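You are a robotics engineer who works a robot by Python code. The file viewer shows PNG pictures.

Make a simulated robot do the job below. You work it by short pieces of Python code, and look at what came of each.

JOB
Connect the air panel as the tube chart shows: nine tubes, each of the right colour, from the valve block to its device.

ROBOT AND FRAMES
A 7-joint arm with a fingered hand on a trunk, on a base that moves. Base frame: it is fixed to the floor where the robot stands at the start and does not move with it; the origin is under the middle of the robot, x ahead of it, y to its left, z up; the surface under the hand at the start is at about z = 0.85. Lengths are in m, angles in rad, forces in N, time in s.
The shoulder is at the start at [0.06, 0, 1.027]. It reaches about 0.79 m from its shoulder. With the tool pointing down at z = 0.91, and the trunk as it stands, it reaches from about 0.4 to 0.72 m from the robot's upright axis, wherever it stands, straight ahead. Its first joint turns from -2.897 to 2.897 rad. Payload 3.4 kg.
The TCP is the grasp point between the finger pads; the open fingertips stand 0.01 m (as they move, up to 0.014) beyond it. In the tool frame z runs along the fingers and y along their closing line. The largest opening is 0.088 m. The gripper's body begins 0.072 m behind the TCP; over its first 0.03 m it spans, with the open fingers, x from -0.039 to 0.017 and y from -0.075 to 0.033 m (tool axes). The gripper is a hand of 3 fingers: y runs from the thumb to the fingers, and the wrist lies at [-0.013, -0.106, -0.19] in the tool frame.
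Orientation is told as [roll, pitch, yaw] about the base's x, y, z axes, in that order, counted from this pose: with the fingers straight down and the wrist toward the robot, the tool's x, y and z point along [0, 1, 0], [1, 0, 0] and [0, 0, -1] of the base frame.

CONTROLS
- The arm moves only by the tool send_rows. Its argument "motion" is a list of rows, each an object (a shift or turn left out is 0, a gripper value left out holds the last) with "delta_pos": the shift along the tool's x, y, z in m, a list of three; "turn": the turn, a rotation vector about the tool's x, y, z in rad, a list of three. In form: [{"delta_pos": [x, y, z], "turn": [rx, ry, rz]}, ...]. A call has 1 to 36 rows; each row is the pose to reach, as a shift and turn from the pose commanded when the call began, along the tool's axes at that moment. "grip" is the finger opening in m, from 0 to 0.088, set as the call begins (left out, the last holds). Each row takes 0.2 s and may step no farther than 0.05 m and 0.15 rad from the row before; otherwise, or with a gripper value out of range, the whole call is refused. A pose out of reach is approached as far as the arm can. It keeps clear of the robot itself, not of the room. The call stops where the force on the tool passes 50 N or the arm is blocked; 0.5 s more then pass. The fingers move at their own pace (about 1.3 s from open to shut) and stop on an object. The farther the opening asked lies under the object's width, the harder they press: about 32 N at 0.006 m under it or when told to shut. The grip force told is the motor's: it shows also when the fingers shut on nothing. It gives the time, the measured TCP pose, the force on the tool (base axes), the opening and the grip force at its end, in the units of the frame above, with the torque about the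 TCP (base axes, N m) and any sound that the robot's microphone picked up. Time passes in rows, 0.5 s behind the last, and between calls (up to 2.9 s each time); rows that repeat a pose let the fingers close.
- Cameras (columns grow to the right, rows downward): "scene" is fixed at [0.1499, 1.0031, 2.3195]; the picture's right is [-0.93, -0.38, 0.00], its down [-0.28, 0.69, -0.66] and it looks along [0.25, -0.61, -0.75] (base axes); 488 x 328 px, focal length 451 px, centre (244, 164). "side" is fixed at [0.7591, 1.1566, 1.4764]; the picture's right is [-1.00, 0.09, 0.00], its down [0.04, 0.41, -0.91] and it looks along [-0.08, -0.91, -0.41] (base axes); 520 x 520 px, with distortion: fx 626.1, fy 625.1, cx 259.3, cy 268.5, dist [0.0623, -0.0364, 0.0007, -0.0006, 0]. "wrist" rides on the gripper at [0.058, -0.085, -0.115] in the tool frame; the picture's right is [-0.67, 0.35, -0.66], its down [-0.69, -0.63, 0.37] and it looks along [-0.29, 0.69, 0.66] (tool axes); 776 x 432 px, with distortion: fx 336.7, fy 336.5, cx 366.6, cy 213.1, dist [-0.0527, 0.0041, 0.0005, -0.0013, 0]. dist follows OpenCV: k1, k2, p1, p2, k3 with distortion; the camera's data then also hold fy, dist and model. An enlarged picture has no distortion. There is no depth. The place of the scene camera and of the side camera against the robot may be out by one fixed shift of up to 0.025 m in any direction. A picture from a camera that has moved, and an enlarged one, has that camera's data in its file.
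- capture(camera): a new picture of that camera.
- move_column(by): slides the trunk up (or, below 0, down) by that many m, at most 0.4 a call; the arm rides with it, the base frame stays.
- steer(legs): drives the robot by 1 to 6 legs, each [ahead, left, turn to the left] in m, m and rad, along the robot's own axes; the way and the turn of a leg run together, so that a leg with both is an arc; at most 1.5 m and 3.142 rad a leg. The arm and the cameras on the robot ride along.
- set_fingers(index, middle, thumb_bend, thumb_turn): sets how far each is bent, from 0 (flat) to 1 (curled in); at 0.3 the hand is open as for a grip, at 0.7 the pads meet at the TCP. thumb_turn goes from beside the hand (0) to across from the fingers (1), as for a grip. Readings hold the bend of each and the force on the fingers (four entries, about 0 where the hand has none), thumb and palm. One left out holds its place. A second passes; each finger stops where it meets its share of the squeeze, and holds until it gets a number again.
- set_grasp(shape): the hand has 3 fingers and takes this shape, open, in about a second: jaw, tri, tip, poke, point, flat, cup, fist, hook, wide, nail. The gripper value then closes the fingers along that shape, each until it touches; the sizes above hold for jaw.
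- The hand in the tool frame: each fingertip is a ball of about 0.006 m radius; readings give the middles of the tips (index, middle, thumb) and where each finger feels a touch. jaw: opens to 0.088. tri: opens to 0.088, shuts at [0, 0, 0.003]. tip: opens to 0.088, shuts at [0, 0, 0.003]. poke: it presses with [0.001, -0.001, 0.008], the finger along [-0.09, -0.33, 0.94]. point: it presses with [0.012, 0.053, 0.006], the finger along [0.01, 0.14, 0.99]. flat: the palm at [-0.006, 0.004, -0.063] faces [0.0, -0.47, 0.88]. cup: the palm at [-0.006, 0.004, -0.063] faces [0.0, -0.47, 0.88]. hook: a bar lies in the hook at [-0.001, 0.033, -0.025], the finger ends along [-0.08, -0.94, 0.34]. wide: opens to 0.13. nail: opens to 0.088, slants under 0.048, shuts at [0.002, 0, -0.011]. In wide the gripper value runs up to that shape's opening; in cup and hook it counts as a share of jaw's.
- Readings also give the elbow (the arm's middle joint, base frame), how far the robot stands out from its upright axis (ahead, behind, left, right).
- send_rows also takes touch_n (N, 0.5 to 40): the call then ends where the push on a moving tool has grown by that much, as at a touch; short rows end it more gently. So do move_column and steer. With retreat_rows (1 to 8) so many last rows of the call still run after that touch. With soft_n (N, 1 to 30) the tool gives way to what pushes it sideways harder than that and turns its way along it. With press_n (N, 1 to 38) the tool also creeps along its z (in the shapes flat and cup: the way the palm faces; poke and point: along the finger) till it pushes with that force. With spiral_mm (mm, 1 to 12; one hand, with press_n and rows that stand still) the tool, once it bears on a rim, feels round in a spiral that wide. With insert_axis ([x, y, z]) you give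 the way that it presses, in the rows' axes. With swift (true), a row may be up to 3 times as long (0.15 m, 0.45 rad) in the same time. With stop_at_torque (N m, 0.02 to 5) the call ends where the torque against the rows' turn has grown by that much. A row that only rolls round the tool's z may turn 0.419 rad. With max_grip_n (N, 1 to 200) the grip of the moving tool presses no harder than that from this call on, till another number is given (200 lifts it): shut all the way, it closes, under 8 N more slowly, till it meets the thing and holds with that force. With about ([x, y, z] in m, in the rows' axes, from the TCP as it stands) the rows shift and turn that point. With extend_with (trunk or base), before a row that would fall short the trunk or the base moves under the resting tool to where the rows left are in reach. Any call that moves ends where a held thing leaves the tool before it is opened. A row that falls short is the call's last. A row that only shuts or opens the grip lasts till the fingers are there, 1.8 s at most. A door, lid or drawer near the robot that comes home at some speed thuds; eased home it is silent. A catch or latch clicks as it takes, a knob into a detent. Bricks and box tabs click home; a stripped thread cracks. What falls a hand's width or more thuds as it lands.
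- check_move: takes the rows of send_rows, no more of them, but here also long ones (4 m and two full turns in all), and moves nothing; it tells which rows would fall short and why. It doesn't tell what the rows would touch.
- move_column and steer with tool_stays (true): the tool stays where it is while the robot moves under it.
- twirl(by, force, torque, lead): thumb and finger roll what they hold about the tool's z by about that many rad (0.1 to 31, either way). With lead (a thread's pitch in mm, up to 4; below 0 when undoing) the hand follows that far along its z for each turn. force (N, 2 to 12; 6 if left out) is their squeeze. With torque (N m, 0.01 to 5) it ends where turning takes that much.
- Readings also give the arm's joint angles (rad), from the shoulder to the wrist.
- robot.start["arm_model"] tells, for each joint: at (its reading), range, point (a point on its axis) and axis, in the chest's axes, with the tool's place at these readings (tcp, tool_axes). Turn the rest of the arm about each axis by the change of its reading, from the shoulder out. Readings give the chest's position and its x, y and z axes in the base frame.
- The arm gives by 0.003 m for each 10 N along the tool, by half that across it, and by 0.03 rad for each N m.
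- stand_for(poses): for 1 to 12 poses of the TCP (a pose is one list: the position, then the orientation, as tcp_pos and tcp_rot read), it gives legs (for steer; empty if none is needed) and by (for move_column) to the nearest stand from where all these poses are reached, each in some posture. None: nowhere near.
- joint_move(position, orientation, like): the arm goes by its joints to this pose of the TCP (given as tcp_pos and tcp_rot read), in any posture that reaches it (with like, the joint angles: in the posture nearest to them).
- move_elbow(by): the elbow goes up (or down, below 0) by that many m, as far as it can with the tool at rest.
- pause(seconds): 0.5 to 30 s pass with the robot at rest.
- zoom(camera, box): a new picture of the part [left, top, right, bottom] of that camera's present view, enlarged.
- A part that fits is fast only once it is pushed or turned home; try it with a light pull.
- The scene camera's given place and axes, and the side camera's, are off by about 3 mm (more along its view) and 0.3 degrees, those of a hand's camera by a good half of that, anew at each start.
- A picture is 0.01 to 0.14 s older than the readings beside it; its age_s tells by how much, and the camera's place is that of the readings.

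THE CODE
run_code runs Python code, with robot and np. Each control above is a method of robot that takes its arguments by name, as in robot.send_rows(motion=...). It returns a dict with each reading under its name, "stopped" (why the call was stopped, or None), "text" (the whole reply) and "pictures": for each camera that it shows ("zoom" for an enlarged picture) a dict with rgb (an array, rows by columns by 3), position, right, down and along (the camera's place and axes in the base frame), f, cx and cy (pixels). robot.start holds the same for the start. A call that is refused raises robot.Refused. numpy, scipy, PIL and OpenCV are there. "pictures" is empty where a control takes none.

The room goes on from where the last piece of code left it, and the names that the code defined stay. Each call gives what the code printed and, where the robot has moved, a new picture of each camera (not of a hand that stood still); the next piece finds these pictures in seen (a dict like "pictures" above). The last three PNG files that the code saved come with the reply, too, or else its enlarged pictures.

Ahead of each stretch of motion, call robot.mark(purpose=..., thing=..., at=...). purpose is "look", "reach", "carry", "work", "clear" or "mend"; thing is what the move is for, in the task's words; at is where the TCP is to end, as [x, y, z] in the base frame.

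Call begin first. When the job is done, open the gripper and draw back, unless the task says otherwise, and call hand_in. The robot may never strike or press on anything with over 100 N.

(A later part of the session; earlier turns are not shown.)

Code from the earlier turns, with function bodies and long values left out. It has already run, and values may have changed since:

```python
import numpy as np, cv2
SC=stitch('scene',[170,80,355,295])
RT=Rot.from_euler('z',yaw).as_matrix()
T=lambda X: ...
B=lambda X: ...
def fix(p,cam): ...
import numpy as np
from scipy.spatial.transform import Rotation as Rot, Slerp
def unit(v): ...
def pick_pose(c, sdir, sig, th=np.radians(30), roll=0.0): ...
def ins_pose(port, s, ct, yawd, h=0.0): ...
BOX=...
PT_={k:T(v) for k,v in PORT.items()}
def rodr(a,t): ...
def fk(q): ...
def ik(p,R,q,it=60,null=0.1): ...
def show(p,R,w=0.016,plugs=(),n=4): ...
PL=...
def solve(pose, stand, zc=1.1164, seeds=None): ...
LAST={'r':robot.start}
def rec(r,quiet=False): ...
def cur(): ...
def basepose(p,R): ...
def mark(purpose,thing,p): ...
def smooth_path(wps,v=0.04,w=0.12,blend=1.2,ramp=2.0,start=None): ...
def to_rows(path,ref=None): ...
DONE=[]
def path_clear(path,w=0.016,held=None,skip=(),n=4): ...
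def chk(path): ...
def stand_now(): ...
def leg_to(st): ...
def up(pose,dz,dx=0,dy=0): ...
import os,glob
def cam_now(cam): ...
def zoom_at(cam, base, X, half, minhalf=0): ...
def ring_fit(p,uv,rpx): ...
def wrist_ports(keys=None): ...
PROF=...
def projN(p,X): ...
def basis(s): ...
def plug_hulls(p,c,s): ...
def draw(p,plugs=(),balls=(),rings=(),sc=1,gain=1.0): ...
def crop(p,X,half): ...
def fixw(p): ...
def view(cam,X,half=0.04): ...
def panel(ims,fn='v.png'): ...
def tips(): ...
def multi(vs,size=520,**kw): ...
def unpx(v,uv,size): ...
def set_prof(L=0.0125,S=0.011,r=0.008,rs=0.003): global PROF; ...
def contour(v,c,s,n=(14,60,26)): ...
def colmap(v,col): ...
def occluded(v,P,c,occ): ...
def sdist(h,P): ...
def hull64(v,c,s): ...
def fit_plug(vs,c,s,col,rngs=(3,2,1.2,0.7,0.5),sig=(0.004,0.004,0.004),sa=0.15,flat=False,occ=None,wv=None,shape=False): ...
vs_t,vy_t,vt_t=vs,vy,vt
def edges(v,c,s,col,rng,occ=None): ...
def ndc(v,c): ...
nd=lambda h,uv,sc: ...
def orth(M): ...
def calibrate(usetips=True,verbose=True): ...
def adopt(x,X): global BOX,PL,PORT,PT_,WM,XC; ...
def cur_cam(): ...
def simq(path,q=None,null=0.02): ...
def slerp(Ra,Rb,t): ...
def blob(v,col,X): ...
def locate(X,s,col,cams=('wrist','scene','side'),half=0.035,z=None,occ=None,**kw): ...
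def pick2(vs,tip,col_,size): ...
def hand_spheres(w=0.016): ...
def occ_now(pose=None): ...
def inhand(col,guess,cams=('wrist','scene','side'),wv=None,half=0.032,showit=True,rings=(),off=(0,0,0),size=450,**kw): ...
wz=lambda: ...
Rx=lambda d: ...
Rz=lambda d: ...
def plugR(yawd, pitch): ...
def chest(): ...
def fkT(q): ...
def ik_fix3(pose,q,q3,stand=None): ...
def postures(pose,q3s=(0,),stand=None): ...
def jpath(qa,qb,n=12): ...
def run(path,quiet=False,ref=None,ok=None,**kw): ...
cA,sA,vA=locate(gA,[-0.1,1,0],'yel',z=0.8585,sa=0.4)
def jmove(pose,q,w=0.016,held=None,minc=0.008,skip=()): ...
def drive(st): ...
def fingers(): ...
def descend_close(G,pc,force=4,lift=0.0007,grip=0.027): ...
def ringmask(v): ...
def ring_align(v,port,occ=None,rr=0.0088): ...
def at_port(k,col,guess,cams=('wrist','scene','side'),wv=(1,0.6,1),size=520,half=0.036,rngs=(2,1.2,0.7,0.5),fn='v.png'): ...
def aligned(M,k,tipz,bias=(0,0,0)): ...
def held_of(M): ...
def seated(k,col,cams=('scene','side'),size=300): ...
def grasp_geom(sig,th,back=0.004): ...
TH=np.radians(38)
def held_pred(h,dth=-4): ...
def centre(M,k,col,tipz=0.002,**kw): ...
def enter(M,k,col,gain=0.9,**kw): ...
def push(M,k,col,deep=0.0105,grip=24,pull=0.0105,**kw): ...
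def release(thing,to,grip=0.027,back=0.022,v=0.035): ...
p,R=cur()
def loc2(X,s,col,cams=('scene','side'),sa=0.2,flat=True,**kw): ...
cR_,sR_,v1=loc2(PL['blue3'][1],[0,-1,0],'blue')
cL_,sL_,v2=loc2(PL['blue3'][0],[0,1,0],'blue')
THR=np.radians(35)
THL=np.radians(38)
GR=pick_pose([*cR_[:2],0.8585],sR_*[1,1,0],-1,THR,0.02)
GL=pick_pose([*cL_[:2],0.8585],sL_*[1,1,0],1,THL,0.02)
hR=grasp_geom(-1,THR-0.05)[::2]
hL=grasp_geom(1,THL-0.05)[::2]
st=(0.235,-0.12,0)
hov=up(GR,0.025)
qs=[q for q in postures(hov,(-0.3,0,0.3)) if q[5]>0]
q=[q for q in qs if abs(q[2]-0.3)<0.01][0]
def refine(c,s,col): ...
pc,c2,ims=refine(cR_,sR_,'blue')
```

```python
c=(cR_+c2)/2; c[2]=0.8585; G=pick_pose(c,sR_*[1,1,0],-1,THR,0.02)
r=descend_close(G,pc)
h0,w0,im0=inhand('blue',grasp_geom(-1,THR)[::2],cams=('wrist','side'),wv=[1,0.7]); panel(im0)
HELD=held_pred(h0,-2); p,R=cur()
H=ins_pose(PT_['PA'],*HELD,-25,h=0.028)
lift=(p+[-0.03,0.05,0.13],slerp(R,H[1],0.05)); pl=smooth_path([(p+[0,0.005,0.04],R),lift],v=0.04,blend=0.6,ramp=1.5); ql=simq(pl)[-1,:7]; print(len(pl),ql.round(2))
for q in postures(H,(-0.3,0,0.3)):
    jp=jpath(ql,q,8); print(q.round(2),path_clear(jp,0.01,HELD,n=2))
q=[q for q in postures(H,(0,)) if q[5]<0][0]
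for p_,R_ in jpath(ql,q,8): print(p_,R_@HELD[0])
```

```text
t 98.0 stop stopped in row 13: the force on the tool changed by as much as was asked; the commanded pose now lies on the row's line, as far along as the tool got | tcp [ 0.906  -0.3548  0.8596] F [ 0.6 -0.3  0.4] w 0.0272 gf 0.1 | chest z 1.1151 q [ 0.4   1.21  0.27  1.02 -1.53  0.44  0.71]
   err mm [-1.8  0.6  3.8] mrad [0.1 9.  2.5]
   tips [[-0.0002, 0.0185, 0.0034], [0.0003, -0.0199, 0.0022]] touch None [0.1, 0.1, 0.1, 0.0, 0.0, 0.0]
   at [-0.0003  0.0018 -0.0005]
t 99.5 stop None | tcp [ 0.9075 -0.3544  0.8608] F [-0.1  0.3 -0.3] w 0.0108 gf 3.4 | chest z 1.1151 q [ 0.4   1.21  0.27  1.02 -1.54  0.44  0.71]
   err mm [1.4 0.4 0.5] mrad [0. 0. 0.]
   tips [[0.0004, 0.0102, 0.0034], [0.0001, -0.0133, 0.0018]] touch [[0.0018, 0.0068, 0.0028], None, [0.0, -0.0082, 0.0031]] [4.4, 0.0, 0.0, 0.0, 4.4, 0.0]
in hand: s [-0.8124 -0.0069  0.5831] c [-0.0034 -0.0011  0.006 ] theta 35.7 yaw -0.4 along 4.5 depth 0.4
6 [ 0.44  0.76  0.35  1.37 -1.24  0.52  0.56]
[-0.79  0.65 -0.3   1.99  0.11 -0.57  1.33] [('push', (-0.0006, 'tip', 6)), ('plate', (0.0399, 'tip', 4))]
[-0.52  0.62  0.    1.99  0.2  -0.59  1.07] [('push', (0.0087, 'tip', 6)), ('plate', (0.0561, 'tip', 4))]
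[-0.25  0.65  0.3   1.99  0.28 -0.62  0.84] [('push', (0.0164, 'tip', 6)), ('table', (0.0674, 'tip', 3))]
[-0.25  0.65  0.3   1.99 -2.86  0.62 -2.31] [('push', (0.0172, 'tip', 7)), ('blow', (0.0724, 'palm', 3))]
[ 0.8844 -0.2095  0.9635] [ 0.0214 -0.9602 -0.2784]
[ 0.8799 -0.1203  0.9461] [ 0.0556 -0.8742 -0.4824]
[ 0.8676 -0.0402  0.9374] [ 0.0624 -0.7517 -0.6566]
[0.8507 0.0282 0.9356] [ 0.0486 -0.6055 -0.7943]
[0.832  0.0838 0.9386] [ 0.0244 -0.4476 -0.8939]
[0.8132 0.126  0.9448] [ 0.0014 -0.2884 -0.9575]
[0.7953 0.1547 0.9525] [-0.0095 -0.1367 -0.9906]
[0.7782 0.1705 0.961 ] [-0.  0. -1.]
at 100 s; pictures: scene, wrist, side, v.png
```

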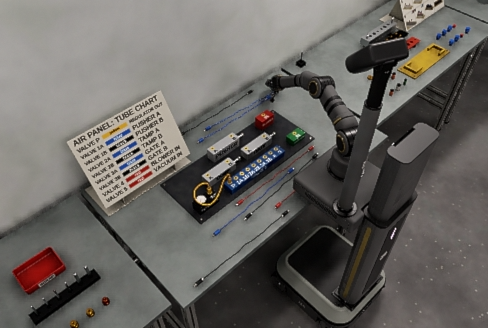

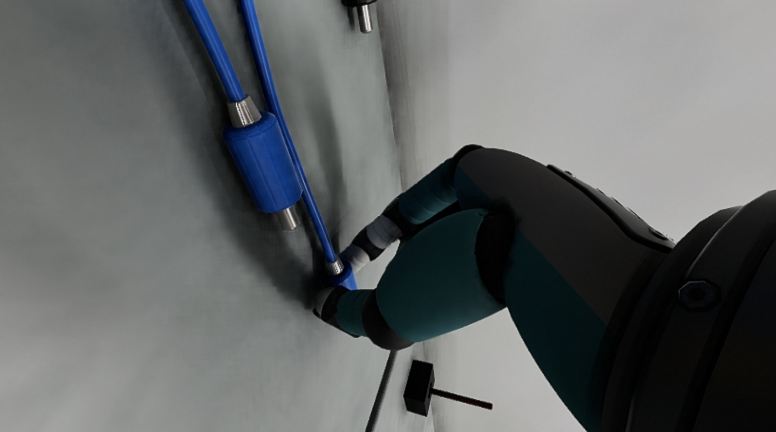

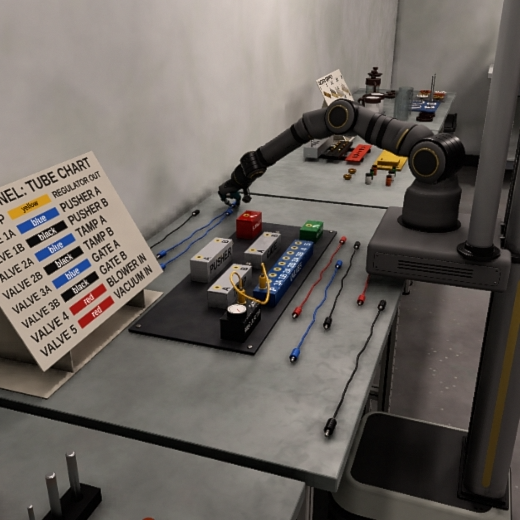

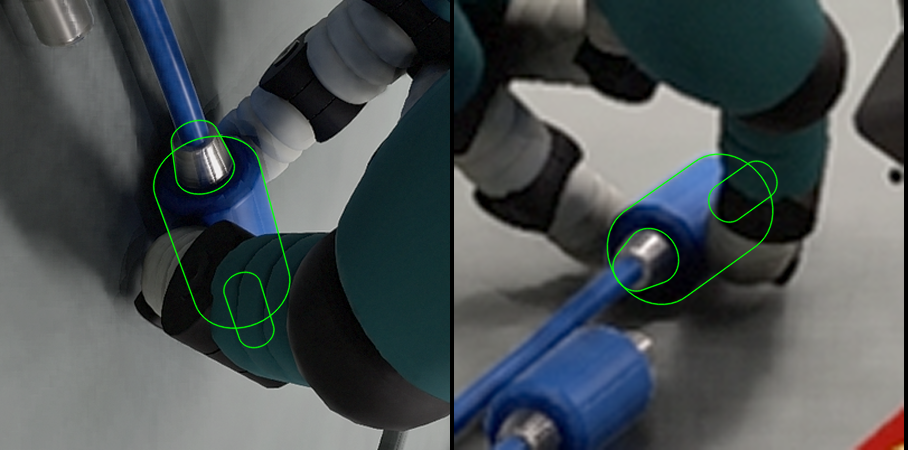

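```python
lift=(np.array([0.855,-0.24,1.06]),slerp(R,H[1],0.1)); pl=smooth_path([(p+[0,0.005,0.045],R),lift],v=0.045,blend=0.6,ramp=1.5); ql=simq(pl)[-1,:7]; print(len(pl),ql.round(2),path_clear(pl[1:],0.01,HELD,n=2))
q=[q for q in postures(H,(0.3,)) if q[5]<0][0]
for p_,R_ in jpath(ql,q,6): print(p_,R_@HELD[0])
mark('carry','blue tube to PUSHER A',ins_pose(PT_['PA'],*HELD,-25)[0])
r=run(pl); jmove(H,q,0.01,HELD); fingers()
M=at_port('PA','blue',HELD,rngs=(3,2,1.2,0.7,0.5),wv=(0.4,1,1))
```

```text
7 [ 0.37  0.53  0.37  1.49 -0.99  0.61  0.48] [('table', (0.0509, 'tip', 0)), ('blow', (0.0555, 'camera', 0))]
[ 0.8629 -0.13    1.0182] [ 0.0428 -0.9065 -0.42  ]
[ 0.8553 -0.0297  0.9936] [ 0.085  -0.7462 -0.6603]
[0.839  0.0531 0.9815] [ 0.0798 -0.5444 -0.835 ]
[0.8193 0.1145 0.9754] [ 0.0481 -0.3354 -0.9408]
[0.799  0.1534 0.9696] [ 0.0146 -0.1473 -0.989 ]
[0.7782 0.1705 0.961 ] [-0. -0. -1.]
t 101.5 stop None | tcp [ 0.8564 -0.2404  1.0591] F [ 0.2 -0.5  0. ] w 0.0095 gf 3.5 | chest z 1.1172 q [ 0.5   0.58  0.56  1.48 -1.14  0.66  0.55]
   err mm [ 1.4 -0.4 -0.9] mrad [-2.8 -2.7  1. ]
jmove [-0.25  0.65  0.3   1.99  0.28 -0.62  0.84] [('push', (0.0193, 'tip', 14)), ('plate', (0.0768, 'tip', 14)), ('rodP', (0.077, 'tip', 6))]
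t 104.0 stop None | tcp [0.7778 0.1707 0.9601] F [ 0.2  0.1 -0.2] w 0.0094 gf 3.6 | chest z 1.1172 q [-0.23  0.66  0.33  1.98  0.29 -0.64  0.81]
   err mm [-0.4  0.3 -0.9]
   tips [[0.0006, 0.012, 0.0035], [0.001, -0.012, 0.0033]] touch [[0.0015, 0.0075, 0.0036], None, [0.0013, -0.0079, 0.0043]] [3.7, 0.0, 0.0, 0.0, 3.6, 0.1]
   ring wrist ([1.83, -1.3], 32);   ring scene ([-0.06, 0.04], 72);   ring side ([0.03, 0.11], 72);
   tip-port mm [-2.7 -3.1 16.7] axis [-0.105 -0.185 -0.977] theta 21.4 yaw -1.0 c in tool [-2.4 -1.9  7.4]
at 104 s; pictures: scene, wrist, side, v.png
```

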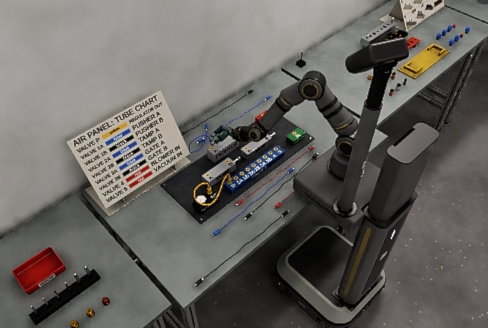

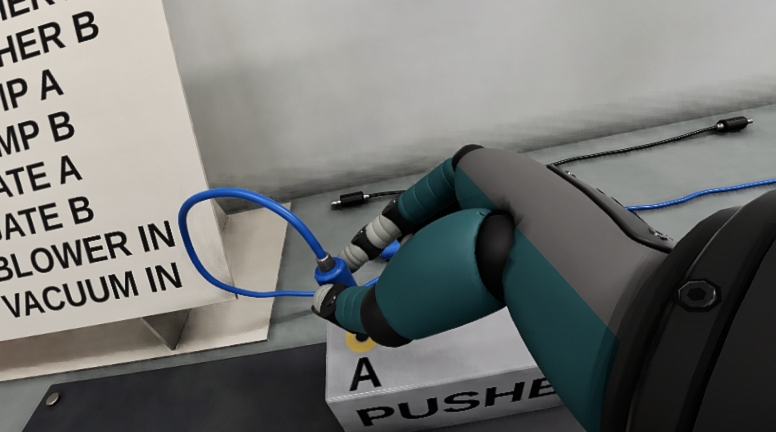

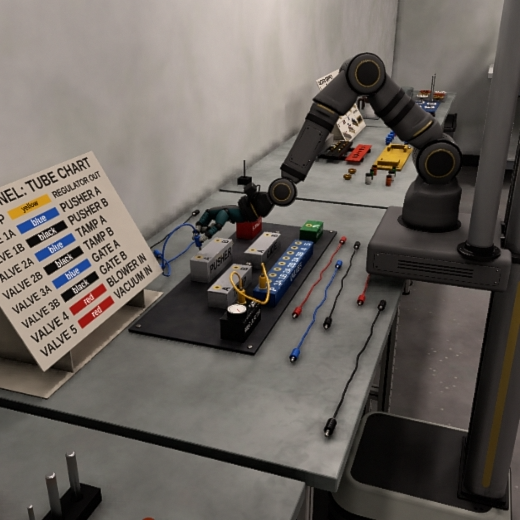

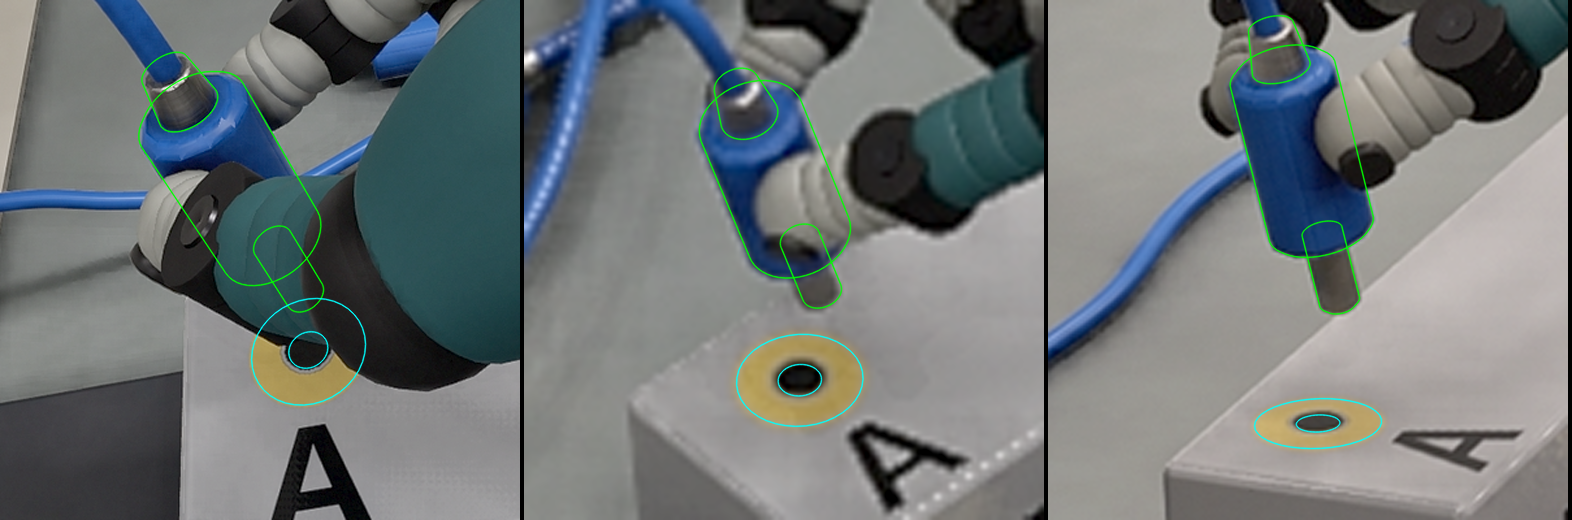

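```python
def centre(M,k,col,tipz=0.002,force=None,**kw):
    A=aligned(M,k,tipz); pc=M[0]; A1=aligned(M,k,tipz+0.002)
    n=max(2,int(np.ceil(Rot.from_matrix(A[1]@pc[1].T).magnitude()/0.11)))
    path=[(pc[0]+(A1[0]-pc[0])*i/n,slerp(pc[1],A[1],i/n)) for i in range(1,n+1)]+[A]
    print(path_clear([aligned(M,k,-0.016)],0.008,None,n=3))
    r=run(path,ref=pc,**({'max_grip_n':force} if force else {})); fingers()
    return at_port(k,col,held_of(M),**kw)
M=centre(M,'PA','blue',force=6,wv=(0.4,1,1))
```

```text
[('push', (0.0069, 'tip', 0)), ('gate', (0.0279, 'flange', 0)), ('valve', (0.04, 'wrist', 0))]
t 105.1 stop None | tcp [0.7767 0.1687 0.9453] F [0.2 0.3 0.5] w 0.0096 gf 5.9 | chest z 1.1158 q [-0.16  0.82  0.37  1.99  0.05 -0.92  1.03]
   err mm [-0.9  1.2 -0.6] mrad [0.2 0.8 0.1]
   tips [[0.001, 0.0096, 0.0029], [0.0006, -0.0121, 0.0021]] touch [[0.0014, 0.0065, 0.0042], None, [0.0013, -0.0073, 0.0041]] [5.9, 0.1, 0.0, 0.0, 5.7, 0.0]
   ring wrist None;   ring scene ([-0.01, 0.11], 65);   ring side ([0.11, 0.14], 65);
   tip-port mm [-0.4 -1.1  1.7] axis [-0.002 -0.042 -0.999] theta 19.3 yaw -0.1 c in tool [-2.2 -1.6  5.7]
at 105 s; pictures: scene, wrist, side, v.png
```

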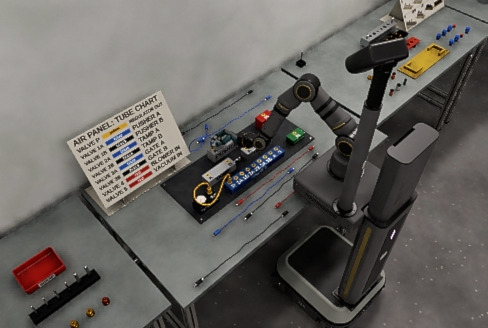

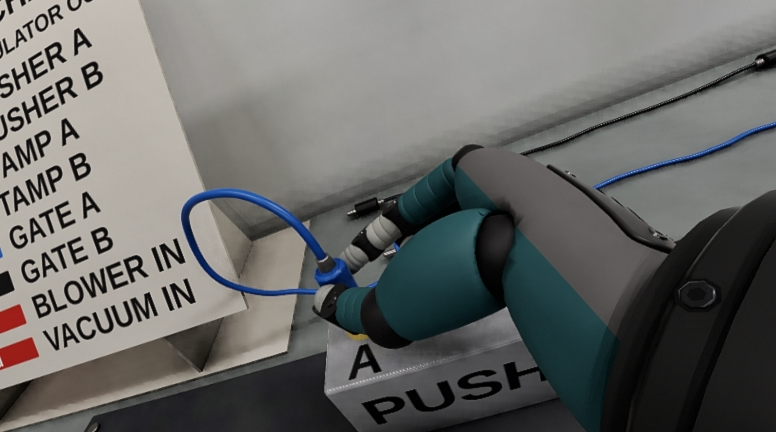

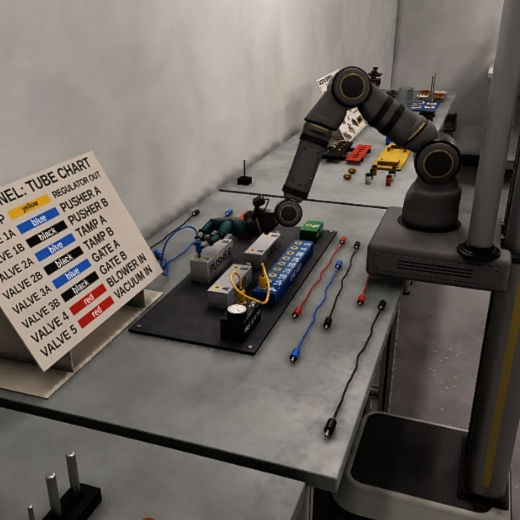

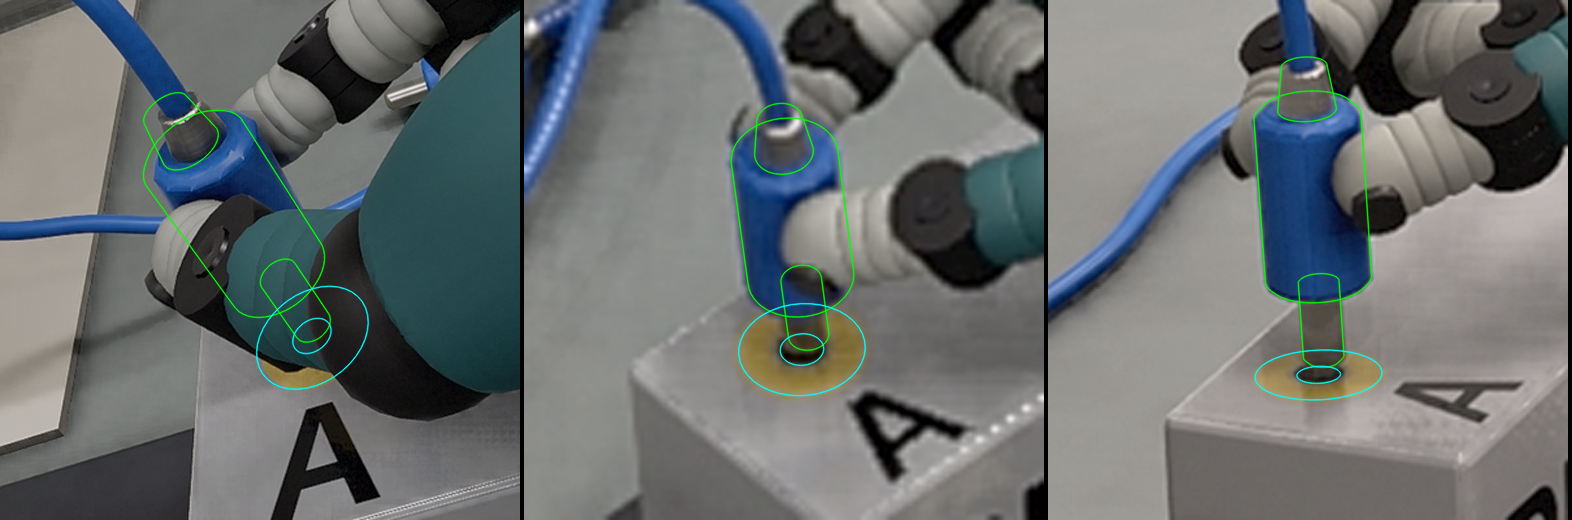

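```python
mark('work','blue tube into PUSHER A',PT_['PA']+[0,0,0.016])
M=enter(M,'PA','blue',gain=1.25,wv=(0.1,1,1))
```

```text
t 106.6 stop stopped in row 5: the force on the tool changed by as much as was asked; the commanded pose now lies on the row's line, as far along as the tool got | tcp [0.7766 0.1693 0.943 ] F [0.6 0.4 1.6] w 0.0097 gf 5.4 | chest z 1.1157 q [-0.16  0.83  0.37  1.99  0.05 -0.93  1.02]
   err mm [-1.5 -0.9  5.5] mrad [-1.  -0.7 -1. ]
   tips [[0.0014, 0.0098, 0.0043], [0.0006, -0.0121, 0.0021]] touch [[0.0011, 0.0067, 0.0038], None, [0.0032, -0.0084, 0.0043]] [6.4, 0.0, 0.0, 0.1, 5.9, 0.0]
   ring wrist None;   ring scene ([0.05, 0.06], 56);   ring side ([0.1, 0.09], 65);
   tip-port mm [-0.3  1.4 -0.3] axis [ 0.003 -0.005 -1.   ] theta 21.5 yaw -0.7 c in tool [-1.3 -1.5  6.7]
at 107 s; pictures: scene, wrist, side, v.png
```

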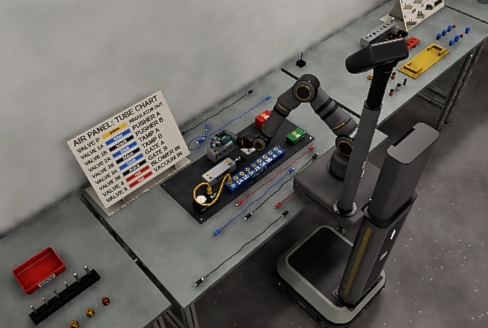

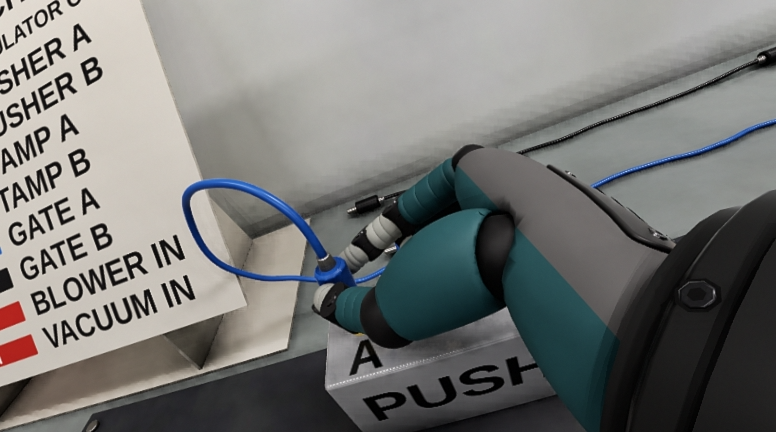

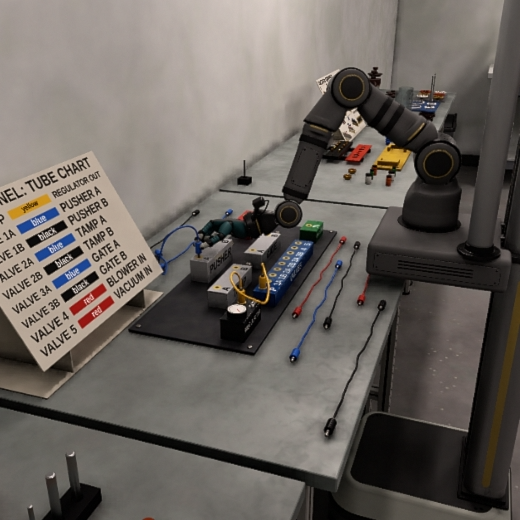

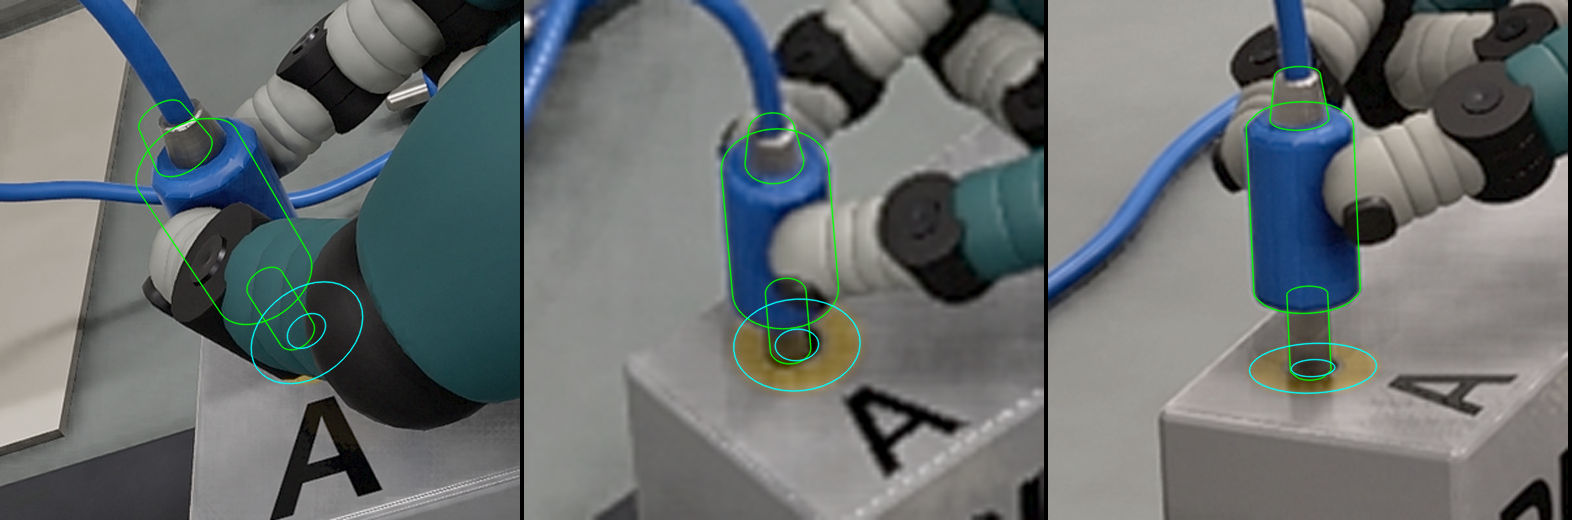

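```python
def enter(M,k,col,gain=1.0,**kw):
    (p,R),c,s=M; pc=M[0]; d=PT_[k]-(c+s*0.025); h=-d[2]; d[:2]*=gain
    zs=([max(0.0003,min(h,0.0012))] if np.linalg.norm(d[:2])>0.0008 else [])+[0.0,-0.002,-0.004,-0.0055]
    r=run([(p+d+[0,0,dz],R) for dz in zs],ref=pc,touch_n=3); fingers()
    return at_port(k,col,held_of(M),**kw)
M=enter(M,'PA','blue',gain=0.9,wv=(0.1,1,1))
```

```text
t 108.2 stop stopped in row 5: the force on the tool changed by as much as was asked; the commanded pose now lies on the row's line, as far along as the tool got | tcp [0.7774 0.1691 0.9423] F [-0.4 -0.6  3. ] w 0.0101 gf 6.5 | chest z 1.1158 q [-0.16  0.83  0.37  1.98  0.04 -0.93  1.03]
   err mm [0.2 1.2 5.3] mrad [ 3.4 -2.3  2.5]
   tips [[0.0014, 0.0098, 0.0043], [0.0006, -0.0121, 0.0021]] touch [[0.0013, 0.0069, 0.0047], None, [0.0008, -0.0071, 0.0039]] [6.4, 0.0, 0.0, 0.0, 6.4, 0.1]
   ring wrist None;   ring scene ([0.05, 0.07], 58);   ring side ([0.1, 0.15], 65);
   tip-port mm [-0.2  1.5 -0.3] axis [-0.029  0.048 -0.998] theta 23.3 yaw -3.6 c in tool [-0.7 -2.1  6.7]
at 108 s; pictures: scene, wrist, side, v.png
```

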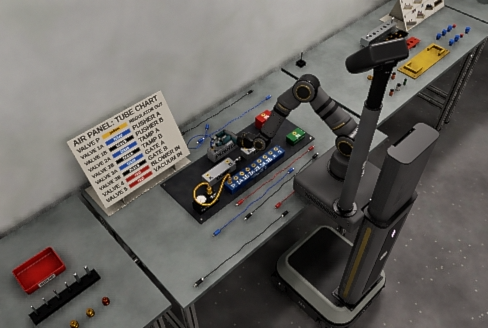

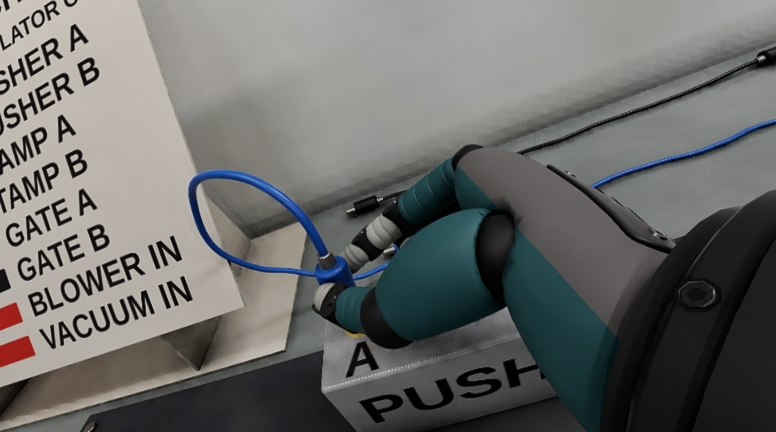

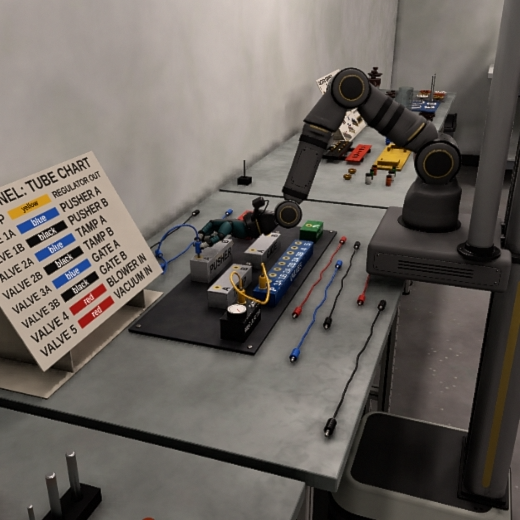

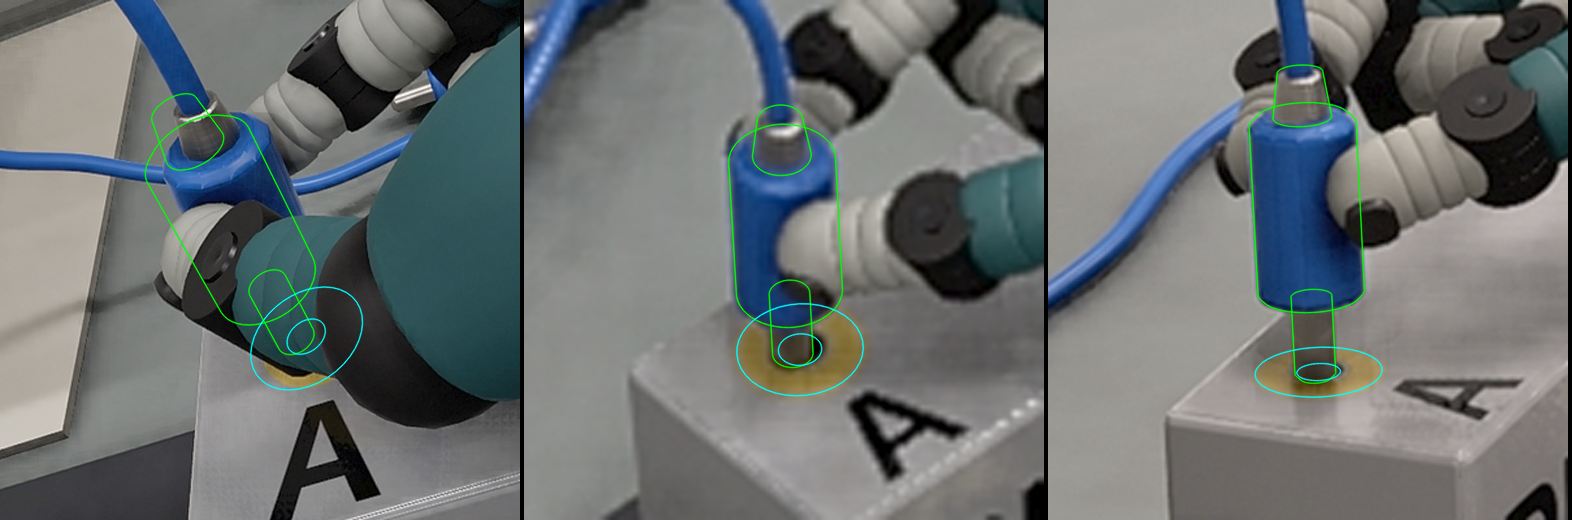

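```python
(p,R),c,s=M
r=run([(p+[0.0001,-0.0006,0.003],R)],ref=M[0]); fingers()
M=at_port('PA','blue',held_of(M),wv=(0.1,1,1))
```

```text
t 108.8 stop None | tcp [0.7774 0.1667 0.9427] F [0.4 0.4 0.6] w 0.0101 gf 6.3 | chest z 1.1157 q [-0.15  0.83  0.37  1.99  0.04 -0.92  1.03]
   err mm [-1.  -0.3 -2. ] mrad [-1.6  0.6  1.7]
   tips [[0.0014, 0.0098, 0.0043], [0.0002, -0.0115, 0.0019]] touch [[0.0007, 0.0062, 0.0039], None, [0.0004, -0.0065, 0.0042]] [6.3, 0.0, 0.0, 0.0, 6.1, 0.0]
   ring wrist None;   ring scene ([0.05, 0.11], 62);   ring side ([0.09, 0.05], 64);
   tip-port mm [ 1.5 -2.3 -0.5] axis [ 0.036 -0.052 -0.998] theta 19.8 yaw 2.2 c in tool [-3.3 -1.7  6.3]
at 109 s; pictures: scene, wrist, side, v.png
```

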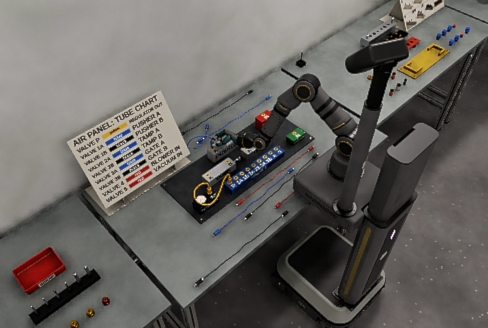

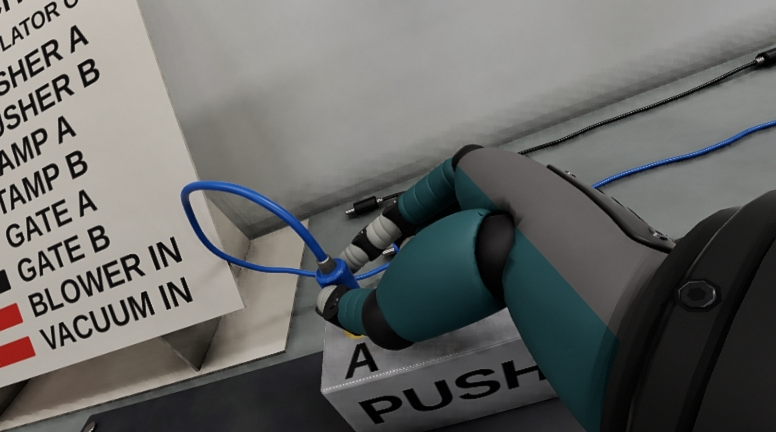

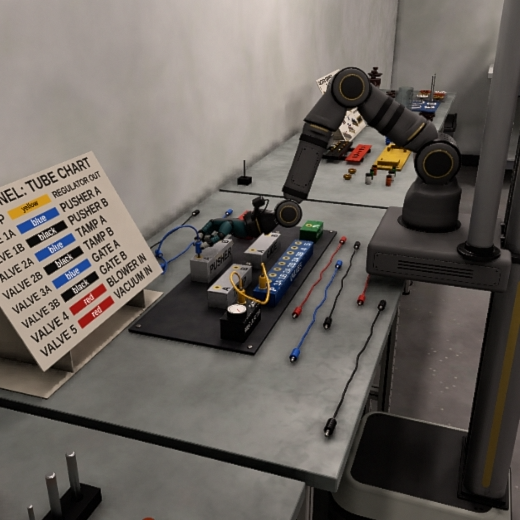

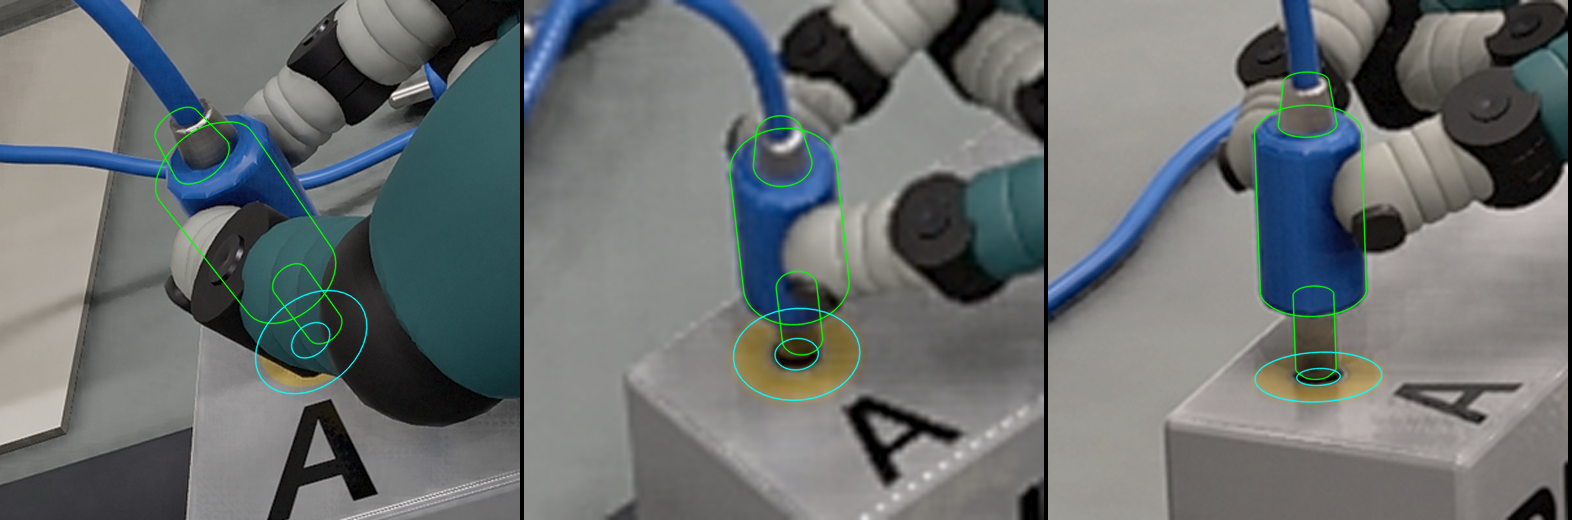

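```python
SCf=fix(SC,'scene')
def ortho(v,port,half=0.04,res=0.0002):
    g=np.arange(-half,half+1e-9,res); X,Y=np.meshgrid(g,g,indexing='ij'); P=np.stack([X+port[0],Y+port[1],0*X+port[2]],-1); uv=projN(v,P@RT.T).astype(np.float32)
    H,W=v['rgb'].shape[:2]; ok=(uv[...,0]>2)&(uv[...,0]<W-3)&(uv[...,1]>2)&(uv[...,1]<H-3)
    return cv2.remap(v['rgb'],uv[...,0],uv[...,1],cv2.INTER_CUBIC).astype(np.float32),ok,P,uv
BLK={'REG':'reg','TA':'tamp','TB':'tamp','PA':'push','PB':'push','GA':'gate','GB':'gate','BL':'blow','VA':'vac'}
def hand_mask(v,occ,margin=0.0025):
    m=np.zeros(v['rgb'].shape[:2],np.uint8); X=occ[:,:3]@RT.T; d=(X-v['position'])@v['along']; ok=d>0.02
    for u,r in zip(projN(v,X[ok]),(occ[ok,3]+margin)*v['f']/d[ok]):
        if np.abs(u).max()<5000: cv2.circle(m,(int(u[0]),int(u[1])),int(r),1,-1)
    return m
def register(k,occ,plug=None,dbg=False):
    port=PT_[k]; v=view('wrist',port,0.055); a,oka,P,uv=ortho(v,port); t,okt,_,_=ortho(SCf,port); b=BOX[BLK.get(k,'valve')]
    inb=(P[...,0]>b[0]-0.003)&(P[...,0]<b[1]+0.003)&(P[...,1]>b[2]-0.003)&(P[...,1]<b[3]+0.003)
    m=hand_mask(v,occ)
    for c,s in([plug] if plug else [])+[(PT_[j]+[0,0,0.013],np.array([0,0,-1.])) for j in DONE]:
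        if (B(c)-v['position'])@v['along']>0.03:
            for h in plug_hulls(v,B(c),B(s)): cv2.fillPoly(m,[np.clip(h,-5000,5000).astype(np.int32)],1); cv2.polylines(m,[np.clip(h,-5000,5000).astype(np.int32)],True,1,20)
    oka&=cv2.remap(m,uv[...,0],uv[...,1],cv2.INTER_NEAREST)==0
    def og(im,sg):
        g=cv2.GaussianBlur(np.sqrt(np.maximum(im,0)),(0,0),sg); z=sum((cv2.Sobel(g[...,i],cv2.CV_32F,0,1)+1j*cv2.Sobel(g[...,i],cv2.CV_32F,1,0))**2 for i in range(3))
        return z/(np.abs(z)+12)
    A=og(a,2.6)*oka; Tt=og(t,1.6)*inb*okt; n=20
    sc=sum(cv2.matchTemplate(np.pad(f(A).astype(np.float32),n),f(Tt).astype(np.float32),cv2.TM_CCORR) for f in(np.real,np.imag))
    i,j=np.unravel_index(sc[1:-1,1:-1].argmax(),(2*n-1,2*n-1)); i+=1; j+=1; par=lambda a,b,c:0.5*(a-c)/(a-2*b+c)
    d=np.array([i-n+par(*sc[i-1:i+2,j]),j-n+par(*sc[i,j-1:j+2]),0])*0.0002
    q=sc[i,j]/np.sqrt((np.abs(A*inb)**2).sum()*(np.abs(Tt*oka)**2).sum())
    if dbg: panel([np.ascontiguousarray(x[::-1,::-1]).clip(0,255).astype(np.uint8) for x in(a*(0.4+0.6*oka[...,None]),t,(np.roll(a,(n-i,n-j),(0,1))+t)/2)],'a.png')
    return d,q
pc=cur_cam(); d,q=register('PA',occ_now(pc),(M[1],M[2]),True); print(d*1e3,q)
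# shape refinement on sharp wrist views
def set_prof2(x):
    global PROF
    L,r,cf,cr,S,rs,cl,c1,c2=x
    PROF=[(-L-cl,c2),(-L,c1),(-L,r-cr),(-L+cr,r),(L-cf,r),(L,r-cf),(L,rs),(L+S-0.0007,rs),(L+S,rs-0.0007)]
set_prof2([0.013,0.0073,0.0007,0.0014,0.012,0.0028,0.0052,0.0038,0.0031])
v=vy_t[0]; c,s_=fit_plug([v],[0.8435,-0.2483,0.859],[0,-1,0],'yel',rngs=(1.2,0.7,0.5),sig=(0.004,)*3,flat=True); print(c)
c2,s2=fit_plug(vA[:1],cA,sA,'yel',rngs=(1.2,0.7,0.5),sig=(0.004,)*3,flat=True)
panel(multi([crop(v,c,0.024)],750,plugs=[(c,s_)],gain=1.4)+multi([crop(vA[0],c2,0.024)],750,plugs=[(c2,s2)],gain=1.4),'b.png')
```

```text
[ 1.1026 -1.0887  0.    ] 0.64077675
Traceback (most recent call last):
  File "code18", line 64, in fit_plug
    E=[edges(v,*pose(x),col,rng,occ) for v in vs]
       ~~~~~^^^^^^^^^^^^^^^^^^^^^^^^
  File "code19", line 14, in edges
    G=np.stack([dprof(v['_g'][...,k]) for k in range(3)],-1); sc=np.linalg.norm(G,axis=-1)*2.5; bar=C[:,4]==1
                ~~~~~^^^^^^^^^^^^^^^^
  File "code19", line 12, in dprof
    pr=sum(map_coordinates(im,[(xy+k*tt)[...,1],(xy+k*tt)[...,0]],order=1,mode='nearest') for k in(-1,0,1))/3
       ~~~^^^^^^^^^^^^^^^^^^^^^^^^^^^^^^^^^^^^^^^^^^^^^^^^^^^^^^^^^^^^^^^^^^^^^^^^^^^^^^^^^^^^^^^^^^^^^^^^^
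  File "code19", line 12, in <genexpr>
    pr=sum(map_coordinates(im,[(xy+k*tt)[...,1],(xy+k*tt)[...,0]],order=1,mode='nearest') for k in(-1,0,1))/3
           ~~~~~~~~~~~~~~~^^^^^^^^^^^^^^^^^^^^^^^^^^^^^^^^^^^^^^^^^^^^^^^^^^^^^^^^^^^^^^^
RuntimeError: invalid shape for coordinate array
at 109 s; pictures: a.png
```

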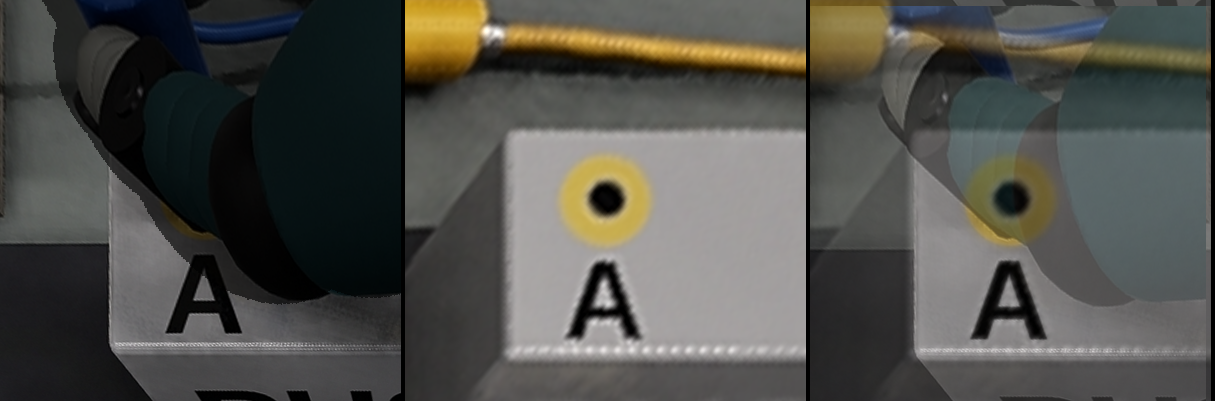

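```python
os.remove('a.png')
clean=lambda v:{k:x for k,x in v.items() if k[0]!='_'}
v=crop(clean(vy_t[0]),np.array([0.8435,-0.2483,0.859]),0.026); c,s_=fit_plug([v],[0.8435,-0.2483,0.859],[0,-1,0],'yel',rngs=(1.2,0.7,0.5),sig=(0.004,)*3,flat=True); print(c)
v2=crop(clean(vA[0]),cA,0.026); c2,s2=fit_plug([v2],cA,sA,'yel',rngs=(1.2,0.7,0.5),sig=(0.004,)*3,flat=True); print(c2)
panel(multi([v],700,plugs=[(c,s_)],gain=1.4)+multi([v2],700,plugs=[(c2,s2)],gain=1.4),'b.png')
def at_port(k,col,guess,cams=('wrist','scene','side'),wv=(1,0.8,1),size=480,half=0.034,rngs=(2,1.2,0.7,0.5),fn='v.png',sa=0.2):
    pc=cur_cam(); p,R=pc; c=p+R@guess[1]; s=R@guess[0]; port=PT_[k]; occ=occ_now(pc); vs=[]; wv=list(wv); dv=np.zeros(3)
    for i,cm in enumerate(cams):
        v=view(cm,(c+port)/2+[0,0,0.004],half)
        if cm=='wrist':
            q,info=ring_align(v,port,occ)
            if info is not None and info[1]>=45:
                z=(B(port)-v['position'])@v['along']; dv=-T(v['right']*(q['cx']-v['cx'])+v['down']*(q['cy']-v['cy']))*z/v['f']; how='ring'
            else:
                d,qq=register(k,occ,(c,s)); how='reg %.2f'%qq
                if qq>0.3: ry=unit(port-T(v['position'])); dv=-(d-ry*(d@ry))
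                else: wv[i]*=0.15
            v['position']=v['position']+B(dv); c=c+dv; occ[:,:3]+=dv; print('   wrist',how,(dv*1e3).round(1),end=';')
        vs.append(v)
    c,s=fit_plug(vs,c,s,col,occ=occ,wv=wv,sa=sa,rngs=rngs,sig=(0.002,)*3)
    tip=c+s*0.025; st=R.T@s
    print(' tip-port mm',((tip-port)*1e3).round(1),'axis',s.round(3),'theta %.1f yaw %.1f'%(np.degrees(np.arctan2(st[2],abs(st[0]))),np.degrees(np.arcsin(st[1]))),'c in tool',(R.T@(c-p-dv)*1e3).round(1))
    panel(multi(vs,size,plugs=[(c,s)],rings=[port],gain=1.5),fn); LAST['vs']=vs
    return (p+dv,R),c,s
M=at_port('PA','blue',(held_of(M)[0],np.array([-0.003,-0.0012,0.005])))
```

```text
[ 0.8447 -0.2493  0.8572]
[0.5513 0.5366 0.8613]
   wrist reg 0.64 [-0.8  1.2 -0.3]; tip-port mm [ 1.4 -2.3 -0.7] axis [ 0.028 -0.044 -0.999] theta 20.0 yaw 1.6 c in tool [-3.5 -0.2  5.5]
at 109 s; pictures: b.png, v.png
```

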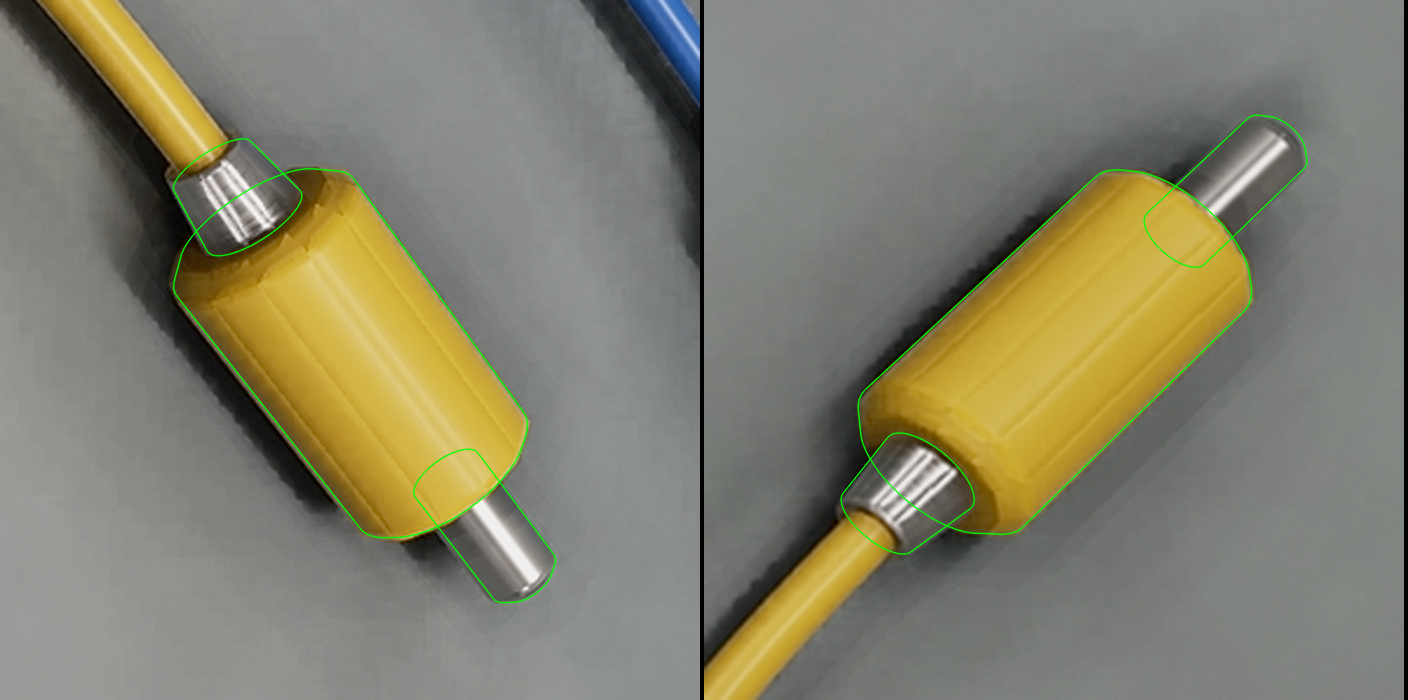

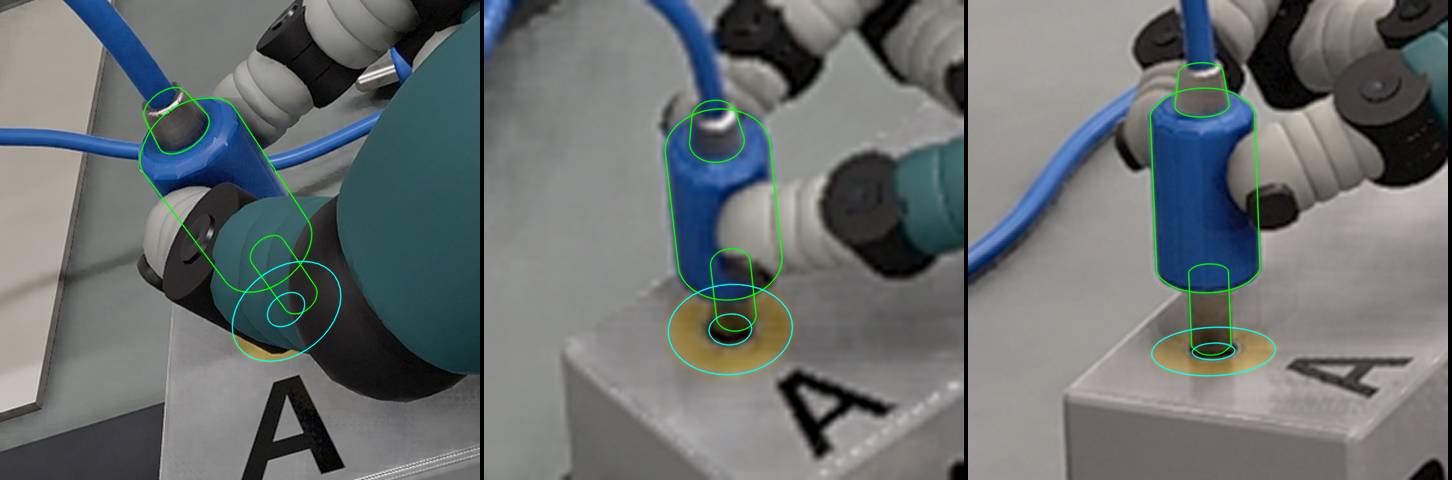

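```python
os.remove('b.png')
vs=[view(cm,PT_['PA']+[0,0,0.004],0.013) for cm in('scene','side')]
panel(multi(vs,390,gain=1.3)+multi(vs,390,plugs=[(M[1],M[2])],rings=[PT_['PA']],gain=1.3))
for v in vs: print(T(v['right']),T(v['down']),unit(PT_['PA']-T(v['position'])))
```

```text
[-0.6868 -0.7268 -0.0044] [-0.5438  0.5179 -0.6604] [ 0.5476 -0.4168 -0.7256]
[-0.9418 -0.3361 -0.0019] [-0.1367  0.3882 -0.9114] [ 0.3984 -0.8288 -0.3928]
at 109 s; pictures: v.png
```

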